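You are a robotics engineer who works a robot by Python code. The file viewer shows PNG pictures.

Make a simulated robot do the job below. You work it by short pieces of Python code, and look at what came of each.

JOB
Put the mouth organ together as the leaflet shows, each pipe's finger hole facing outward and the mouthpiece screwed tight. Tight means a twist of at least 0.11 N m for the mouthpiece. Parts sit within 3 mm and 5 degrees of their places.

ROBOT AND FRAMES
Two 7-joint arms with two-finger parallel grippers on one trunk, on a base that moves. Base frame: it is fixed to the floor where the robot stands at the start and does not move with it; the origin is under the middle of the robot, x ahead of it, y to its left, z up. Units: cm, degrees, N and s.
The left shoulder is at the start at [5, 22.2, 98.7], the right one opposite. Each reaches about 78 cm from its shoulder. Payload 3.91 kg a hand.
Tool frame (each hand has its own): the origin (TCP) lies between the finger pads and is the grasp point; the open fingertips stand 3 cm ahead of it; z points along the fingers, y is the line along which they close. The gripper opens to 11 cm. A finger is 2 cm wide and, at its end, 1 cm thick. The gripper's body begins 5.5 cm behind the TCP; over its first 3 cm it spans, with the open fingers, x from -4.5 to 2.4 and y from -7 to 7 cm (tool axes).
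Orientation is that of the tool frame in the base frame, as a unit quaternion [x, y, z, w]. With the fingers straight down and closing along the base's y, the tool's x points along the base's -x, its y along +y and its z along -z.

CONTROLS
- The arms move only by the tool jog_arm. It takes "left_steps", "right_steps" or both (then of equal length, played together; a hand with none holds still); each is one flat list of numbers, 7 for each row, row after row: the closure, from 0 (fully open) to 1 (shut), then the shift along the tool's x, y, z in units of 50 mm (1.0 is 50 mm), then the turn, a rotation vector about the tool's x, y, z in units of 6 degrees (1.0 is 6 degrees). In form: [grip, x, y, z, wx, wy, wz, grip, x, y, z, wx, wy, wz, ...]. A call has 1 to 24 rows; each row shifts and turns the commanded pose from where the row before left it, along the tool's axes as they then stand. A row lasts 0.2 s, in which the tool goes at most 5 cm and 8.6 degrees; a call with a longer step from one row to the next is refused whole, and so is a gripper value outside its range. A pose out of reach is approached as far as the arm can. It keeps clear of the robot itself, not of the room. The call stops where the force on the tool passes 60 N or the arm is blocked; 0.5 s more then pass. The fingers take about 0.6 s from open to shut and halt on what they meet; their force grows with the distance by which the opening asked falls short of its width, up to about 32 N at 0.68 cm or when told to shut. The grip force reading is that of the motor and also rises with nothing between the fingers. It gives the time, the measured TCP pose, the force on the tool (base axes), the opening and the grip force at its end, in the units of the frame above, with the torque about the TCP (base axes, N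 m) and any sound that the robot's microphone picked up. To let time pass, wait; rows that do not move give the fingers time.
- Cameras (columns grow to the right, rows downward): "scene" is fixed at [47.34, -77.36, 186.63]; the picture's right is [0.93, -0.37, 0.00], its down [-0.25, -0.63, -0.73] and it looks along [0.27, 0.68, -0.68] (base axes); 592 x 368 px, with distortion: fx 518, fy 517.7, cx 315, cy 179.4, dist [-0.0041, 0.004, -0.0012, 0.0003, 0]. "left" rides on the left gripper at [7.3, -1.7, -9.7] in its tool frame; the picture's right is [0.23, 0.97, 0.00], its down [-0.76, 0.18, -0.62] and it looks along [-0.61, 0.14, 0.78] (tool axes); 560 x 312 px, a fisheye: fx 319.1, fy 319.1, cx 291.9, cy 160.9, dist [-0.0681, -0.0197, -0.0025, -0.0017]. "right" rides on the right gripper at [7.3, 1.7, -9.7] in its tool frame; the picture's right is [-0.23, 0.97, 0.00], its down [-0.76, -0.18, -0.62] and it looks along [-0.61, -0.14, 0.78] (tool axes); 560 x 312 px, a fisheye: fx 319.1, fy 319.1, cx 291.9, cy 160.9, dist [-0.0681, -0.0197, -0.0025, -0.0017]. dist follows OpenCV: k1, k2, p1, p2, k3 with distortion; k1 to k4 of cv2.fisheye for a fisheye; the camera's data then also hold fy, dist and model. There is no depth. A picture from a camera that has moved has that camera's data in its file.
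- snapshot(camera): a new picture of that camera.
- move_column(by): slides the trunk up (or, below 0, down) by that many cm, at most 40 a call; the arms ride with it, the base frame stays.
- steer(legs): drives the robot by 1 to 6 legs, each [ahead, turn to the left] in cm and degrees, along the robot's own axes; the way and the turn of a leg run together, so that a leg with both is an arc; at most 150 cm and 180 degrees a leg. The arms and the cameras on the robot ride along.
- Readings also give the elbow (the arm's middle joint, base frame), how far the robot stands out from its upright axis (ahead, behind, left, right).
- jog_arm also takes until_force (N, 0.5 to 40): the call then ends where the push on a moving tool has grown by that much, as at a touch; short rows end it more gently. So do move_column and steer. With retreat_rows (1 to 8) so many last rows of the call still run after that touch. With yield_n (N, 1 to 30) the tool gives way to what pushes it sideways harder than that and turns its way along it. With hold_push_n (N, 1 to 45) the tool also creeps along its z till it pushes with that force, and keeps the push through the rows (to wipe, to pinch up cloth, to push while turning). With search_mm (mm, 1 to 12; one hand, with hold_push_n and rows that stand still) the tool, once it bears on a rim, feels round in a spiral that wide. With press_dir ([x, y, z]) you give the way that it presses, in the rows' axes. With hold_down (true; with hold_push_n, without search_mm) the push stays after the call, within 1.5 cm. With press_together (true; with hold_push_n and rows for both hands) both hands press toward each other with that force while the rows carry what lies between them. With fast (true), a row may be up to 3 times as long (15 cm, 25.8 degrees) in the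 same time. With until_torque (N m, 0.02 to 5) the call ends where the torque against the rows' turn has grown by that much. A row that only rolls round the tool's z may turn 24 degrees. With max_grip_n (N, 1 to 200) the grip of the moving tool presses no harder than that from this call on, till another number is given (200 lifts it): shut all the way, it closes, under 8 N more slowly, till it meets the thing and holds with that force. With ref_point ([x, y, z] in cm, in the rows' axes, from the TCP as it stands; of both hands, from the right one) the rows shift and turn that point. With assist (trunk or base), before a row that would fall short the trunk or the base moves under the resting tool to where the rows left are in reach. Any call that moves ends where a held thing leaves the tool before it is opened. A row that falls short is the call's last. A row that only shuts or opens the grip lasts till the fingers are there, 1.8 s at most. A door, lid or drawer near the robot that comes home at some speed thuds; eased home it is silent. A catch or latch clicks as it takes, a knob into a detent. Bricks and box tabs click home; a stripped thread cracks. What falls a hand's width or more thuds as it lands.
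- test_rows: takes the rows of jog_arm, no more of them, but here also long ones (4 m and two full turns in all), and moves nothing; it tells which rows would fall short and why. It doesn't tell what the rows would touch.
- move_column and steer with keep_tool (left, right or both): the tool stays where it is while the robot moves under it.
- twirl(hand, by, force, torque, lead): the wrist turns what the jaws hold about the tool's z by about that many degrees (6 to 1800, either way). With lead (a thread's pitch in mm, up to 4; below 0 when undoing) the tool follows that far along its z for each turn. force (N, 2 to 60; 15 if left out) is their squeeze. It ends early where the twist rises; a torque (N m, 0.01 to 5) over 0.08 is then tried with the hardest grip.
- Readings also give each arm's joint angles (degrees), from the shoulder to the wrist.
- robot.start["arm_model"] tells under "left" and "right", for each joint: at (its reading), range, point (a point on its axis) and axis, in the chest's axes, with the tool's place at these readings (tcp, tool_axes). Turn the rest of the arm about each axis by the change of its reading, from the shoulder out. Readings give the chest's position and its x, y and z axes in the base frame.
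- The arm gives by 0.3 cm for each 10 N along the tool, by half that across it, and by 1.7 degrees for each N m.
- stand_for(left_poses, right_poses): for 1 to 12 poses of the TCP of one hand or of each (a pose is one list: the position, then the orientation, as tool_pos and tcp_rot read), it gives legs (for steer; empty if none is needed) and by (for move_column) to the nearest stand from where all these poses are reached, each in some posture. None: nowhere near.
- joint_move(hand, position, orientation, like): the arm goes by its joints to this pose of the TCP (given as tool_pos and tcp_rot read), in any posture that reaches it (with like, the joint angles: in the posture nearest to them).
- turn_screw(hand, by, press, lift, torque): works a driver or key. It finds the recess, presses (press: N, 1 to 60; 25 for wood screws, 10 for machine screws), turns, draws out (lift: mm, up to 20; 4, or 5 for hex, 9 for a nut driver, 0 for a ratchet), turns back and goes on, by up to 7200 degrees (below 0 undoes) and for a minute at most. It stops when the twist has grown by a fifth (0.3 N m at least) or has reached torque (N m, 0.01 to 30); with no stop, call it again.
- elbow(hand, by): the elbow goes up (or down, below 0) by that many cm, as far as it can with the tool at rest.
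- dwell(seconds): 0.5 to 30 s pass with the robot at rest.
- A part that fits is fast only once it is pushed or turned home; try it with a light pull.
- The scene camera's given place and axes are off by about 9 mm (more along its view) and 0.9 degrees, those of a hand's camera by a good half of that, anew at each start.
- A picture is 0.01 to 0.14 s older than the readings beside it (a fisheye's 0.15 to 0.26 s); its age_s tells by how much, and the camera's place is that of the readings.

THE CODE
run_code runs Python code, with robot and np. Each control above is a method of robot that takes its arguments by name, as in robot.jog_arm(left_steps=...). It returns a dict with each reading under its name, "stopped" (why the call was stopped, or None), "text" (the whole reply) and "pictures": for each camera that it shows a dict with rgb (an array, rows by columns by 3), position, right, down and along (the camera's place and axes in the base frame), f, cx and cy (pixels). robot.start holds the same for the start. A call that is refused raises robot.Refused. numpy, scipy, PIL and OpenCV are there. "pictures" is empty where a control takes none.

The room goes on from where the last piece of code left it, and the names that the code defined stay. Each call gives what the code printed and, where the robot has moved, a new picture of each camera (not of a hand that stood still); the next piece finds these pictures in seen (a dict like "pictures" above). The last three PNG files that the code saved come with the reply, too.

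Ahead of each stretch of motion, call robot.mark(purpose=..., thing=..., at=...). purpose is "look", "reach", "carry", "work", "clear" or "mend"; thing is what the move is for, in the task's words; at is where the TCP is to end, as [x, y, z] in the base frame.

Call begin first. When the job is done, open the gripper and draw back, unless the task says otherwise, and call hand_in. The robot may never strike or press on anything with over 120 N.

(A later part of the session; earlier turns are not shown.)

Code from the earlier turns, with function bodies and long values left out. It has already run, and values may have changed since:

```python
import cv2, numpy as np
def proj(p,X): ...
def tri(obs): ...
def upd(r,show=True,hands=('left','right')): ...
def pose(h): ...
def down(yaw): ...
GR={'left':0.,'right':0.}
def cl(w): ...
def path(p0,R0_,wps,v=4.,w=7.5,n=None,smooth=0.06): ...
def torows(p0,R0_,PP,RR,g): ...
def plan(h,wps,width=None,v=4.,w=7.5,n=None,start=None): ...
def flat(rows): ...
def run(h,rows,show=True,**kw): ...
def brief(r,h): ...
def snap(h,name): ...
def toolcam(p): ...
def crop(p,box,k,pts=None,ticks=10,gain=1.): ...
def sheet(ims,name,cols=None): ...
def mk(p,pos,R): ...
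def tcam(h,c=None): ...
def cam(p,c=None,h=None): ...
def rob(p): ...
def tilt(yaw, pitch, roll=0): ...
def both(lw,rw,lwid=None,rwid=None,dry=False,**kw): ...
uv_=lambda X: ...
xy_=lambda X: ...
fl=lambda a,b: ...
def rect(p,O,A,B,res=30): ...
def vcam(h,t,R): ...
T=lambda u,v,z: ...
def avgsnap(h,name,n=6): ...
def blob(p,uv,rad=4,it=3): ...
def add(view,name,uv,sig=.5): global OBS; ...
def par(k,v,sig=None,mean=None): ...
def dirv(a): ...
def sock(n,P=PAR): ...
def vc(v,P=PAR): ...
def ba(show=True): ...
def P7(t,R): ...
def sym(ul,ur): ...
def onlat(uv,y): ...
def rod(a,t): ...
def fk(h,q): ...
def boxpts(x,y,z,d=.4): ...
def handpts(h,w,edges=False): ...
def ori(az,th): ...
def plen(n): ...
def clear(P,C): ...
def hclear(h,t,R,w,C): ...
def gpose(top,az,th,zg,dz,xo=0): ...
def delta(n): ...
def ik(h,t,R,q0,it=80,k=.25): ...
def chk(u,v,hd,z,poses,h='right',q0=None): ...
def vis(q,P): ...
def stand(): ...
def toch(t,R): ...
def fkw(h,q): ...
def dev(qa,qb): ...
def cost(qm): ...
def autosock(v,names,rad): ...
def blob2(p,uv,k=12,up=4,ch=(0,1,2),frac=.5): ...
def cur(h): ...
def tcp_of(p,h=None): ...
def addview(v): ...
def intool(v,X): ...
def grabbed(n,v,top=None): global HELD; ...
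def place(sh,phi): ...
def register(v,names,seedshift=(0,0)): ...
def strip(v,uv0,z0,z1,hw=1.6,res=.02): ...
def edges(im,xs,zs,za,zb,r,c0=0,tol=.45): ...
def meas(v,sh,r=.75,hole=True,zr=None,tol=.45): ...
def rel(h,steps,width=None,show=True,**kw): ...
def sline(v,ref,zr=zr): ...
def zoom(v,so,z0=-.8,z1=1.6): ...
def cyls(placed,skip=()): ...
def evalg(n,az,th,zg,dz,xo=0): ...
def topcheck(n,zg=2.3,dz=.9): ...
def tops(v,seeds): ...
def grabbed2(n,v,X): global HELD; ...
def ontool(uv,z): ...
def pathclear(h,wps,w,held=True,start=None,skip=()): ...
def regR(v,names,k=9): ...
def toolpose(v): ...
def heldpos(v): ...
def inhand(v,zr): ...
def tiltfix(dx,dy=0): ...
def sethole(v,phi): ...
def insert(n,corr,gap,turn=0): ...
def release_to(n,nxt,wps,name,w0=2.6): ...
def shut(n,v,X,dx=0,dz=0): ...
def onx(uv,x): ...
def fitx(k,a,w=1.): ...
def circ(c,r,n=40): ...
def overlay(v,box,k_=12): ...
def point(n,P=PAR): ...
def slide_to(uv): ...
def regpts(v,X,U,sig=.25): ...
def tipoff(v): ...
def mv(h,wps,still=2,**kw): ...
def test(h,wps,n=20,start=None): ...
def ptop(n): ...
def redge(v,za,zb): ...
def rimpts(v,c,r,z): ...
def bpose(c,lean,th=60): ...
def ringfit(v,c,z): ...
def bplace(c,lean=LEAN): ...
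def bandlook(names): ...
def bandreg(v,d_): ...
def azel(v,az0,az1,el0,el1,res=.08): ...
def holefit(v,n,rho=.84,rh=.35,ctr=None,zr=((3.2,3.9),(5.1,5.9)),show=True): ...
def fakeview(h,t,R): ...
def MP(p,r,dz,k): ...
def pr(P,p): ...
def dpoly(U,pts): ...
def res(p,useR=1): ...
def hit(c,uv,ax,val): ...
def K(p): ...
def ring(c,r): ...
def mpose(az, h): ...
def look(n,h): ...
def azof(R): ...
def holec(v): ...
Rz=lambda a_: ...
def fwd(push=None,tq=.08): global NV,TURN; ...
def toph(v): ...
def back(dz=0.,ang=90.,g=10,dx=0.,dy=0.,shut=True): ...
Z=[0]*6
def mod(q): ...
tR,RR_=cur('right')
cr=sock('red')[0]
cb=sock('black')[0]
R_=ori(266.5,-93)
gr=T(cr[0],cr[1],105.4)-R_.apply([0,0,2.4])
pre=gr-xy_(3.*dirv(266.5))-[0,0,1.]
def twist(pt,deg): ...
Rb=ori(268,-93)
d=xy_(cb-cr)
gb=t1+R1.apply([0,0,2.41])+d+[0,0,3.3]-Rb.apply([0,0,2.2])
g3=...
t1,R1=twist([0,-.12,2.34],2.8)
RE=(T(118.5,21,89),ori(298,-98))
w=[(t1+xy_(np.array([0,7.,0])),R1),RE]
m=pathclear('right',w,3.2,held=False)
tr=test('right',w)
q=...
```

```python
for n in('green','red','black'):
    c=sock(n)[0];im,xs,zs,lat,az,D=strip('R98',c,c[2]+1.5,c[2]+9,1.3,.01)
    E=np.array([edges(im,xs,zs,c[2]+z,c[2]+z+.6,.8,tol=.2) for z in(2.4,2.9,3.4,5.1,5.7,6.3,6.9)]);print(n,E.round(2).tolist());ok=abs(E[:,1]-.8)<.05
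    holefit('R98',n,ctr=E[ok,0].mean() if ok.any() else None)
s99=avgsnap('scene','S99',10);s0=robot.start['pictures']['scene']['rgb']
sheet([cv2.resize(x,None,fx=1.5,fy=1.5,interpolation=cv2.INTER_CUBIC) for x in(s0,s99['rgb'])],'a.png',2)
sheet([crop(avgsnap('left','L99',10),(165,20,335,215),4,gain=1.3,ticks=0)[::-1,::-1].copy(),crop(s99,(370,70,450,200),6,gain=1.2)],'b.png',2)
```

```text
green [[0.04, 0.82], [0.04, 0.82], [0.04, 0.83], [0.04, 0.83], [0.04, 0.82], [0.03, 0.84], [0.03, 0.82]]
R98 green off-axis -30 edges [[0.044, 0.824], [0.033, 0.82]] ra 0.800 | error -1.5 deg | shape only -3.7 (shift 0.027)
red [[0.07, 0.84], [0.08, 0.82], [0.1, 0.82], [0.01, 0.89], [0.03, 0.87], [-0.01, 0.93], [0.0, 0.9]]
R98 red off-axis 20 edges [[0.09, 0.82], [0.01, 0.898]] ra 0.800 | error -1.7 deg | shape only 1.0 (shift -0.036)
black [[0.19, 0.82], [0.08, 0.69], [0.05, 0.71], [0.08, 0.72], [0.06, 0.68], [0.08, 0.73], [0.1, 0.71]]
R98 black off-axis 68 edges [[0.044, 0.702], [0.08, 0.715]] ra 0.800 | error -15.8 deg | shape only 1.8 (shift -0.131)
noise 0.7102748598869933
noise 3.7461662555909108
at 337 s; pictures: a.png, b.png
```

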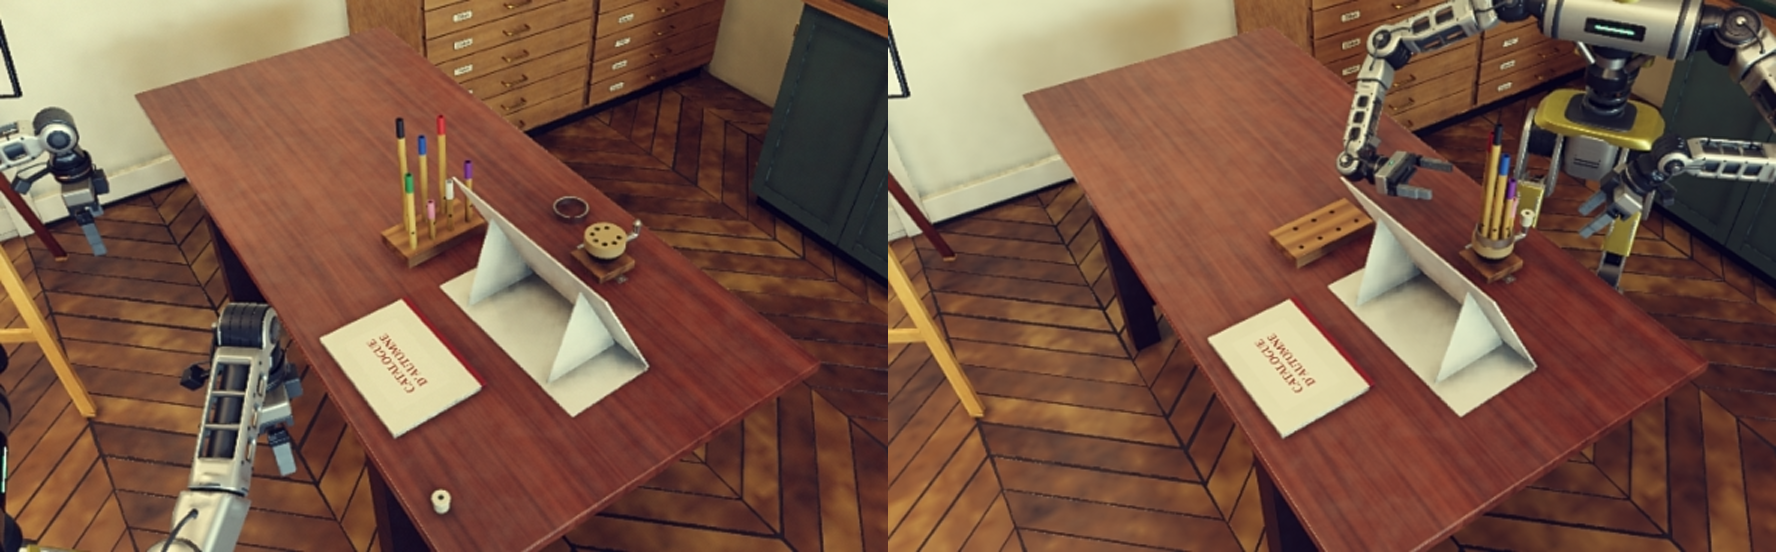

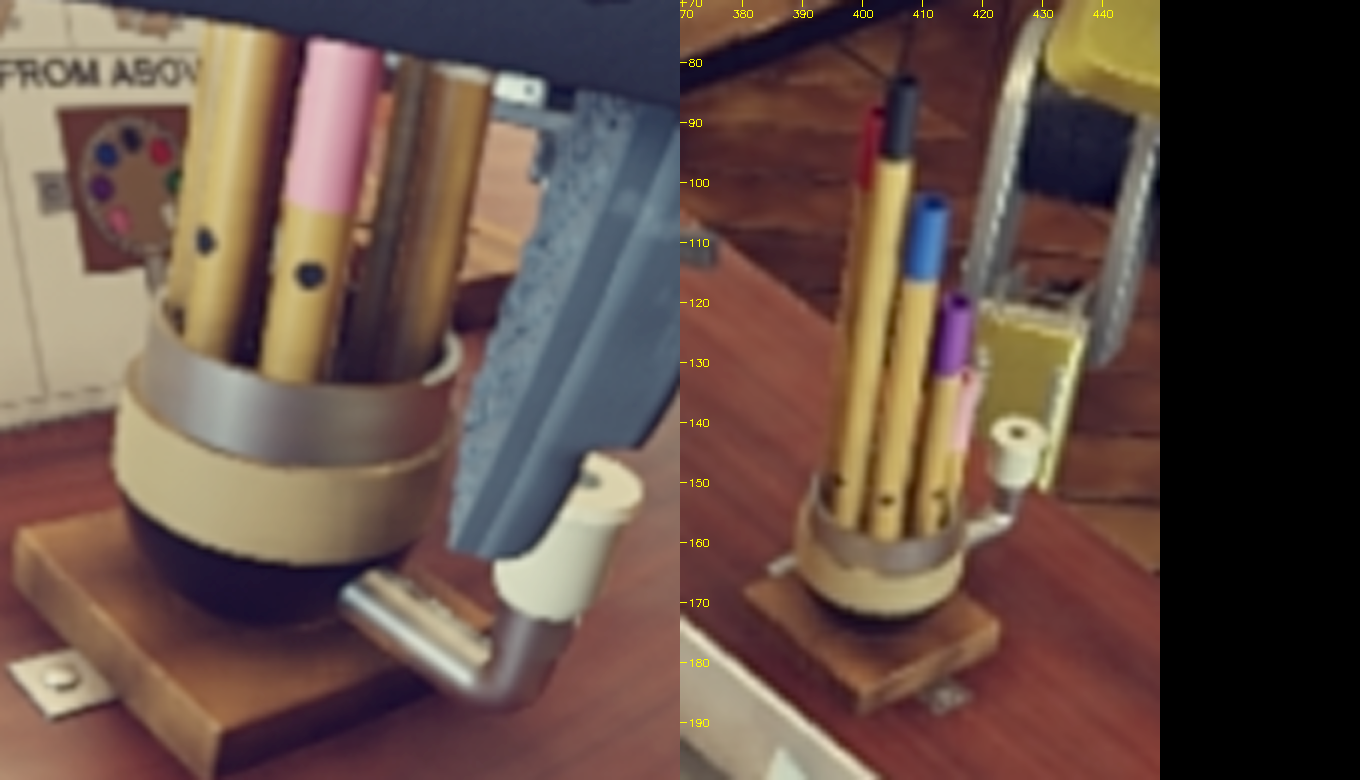

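Request:
hand_in()

```text
Handed in.
```

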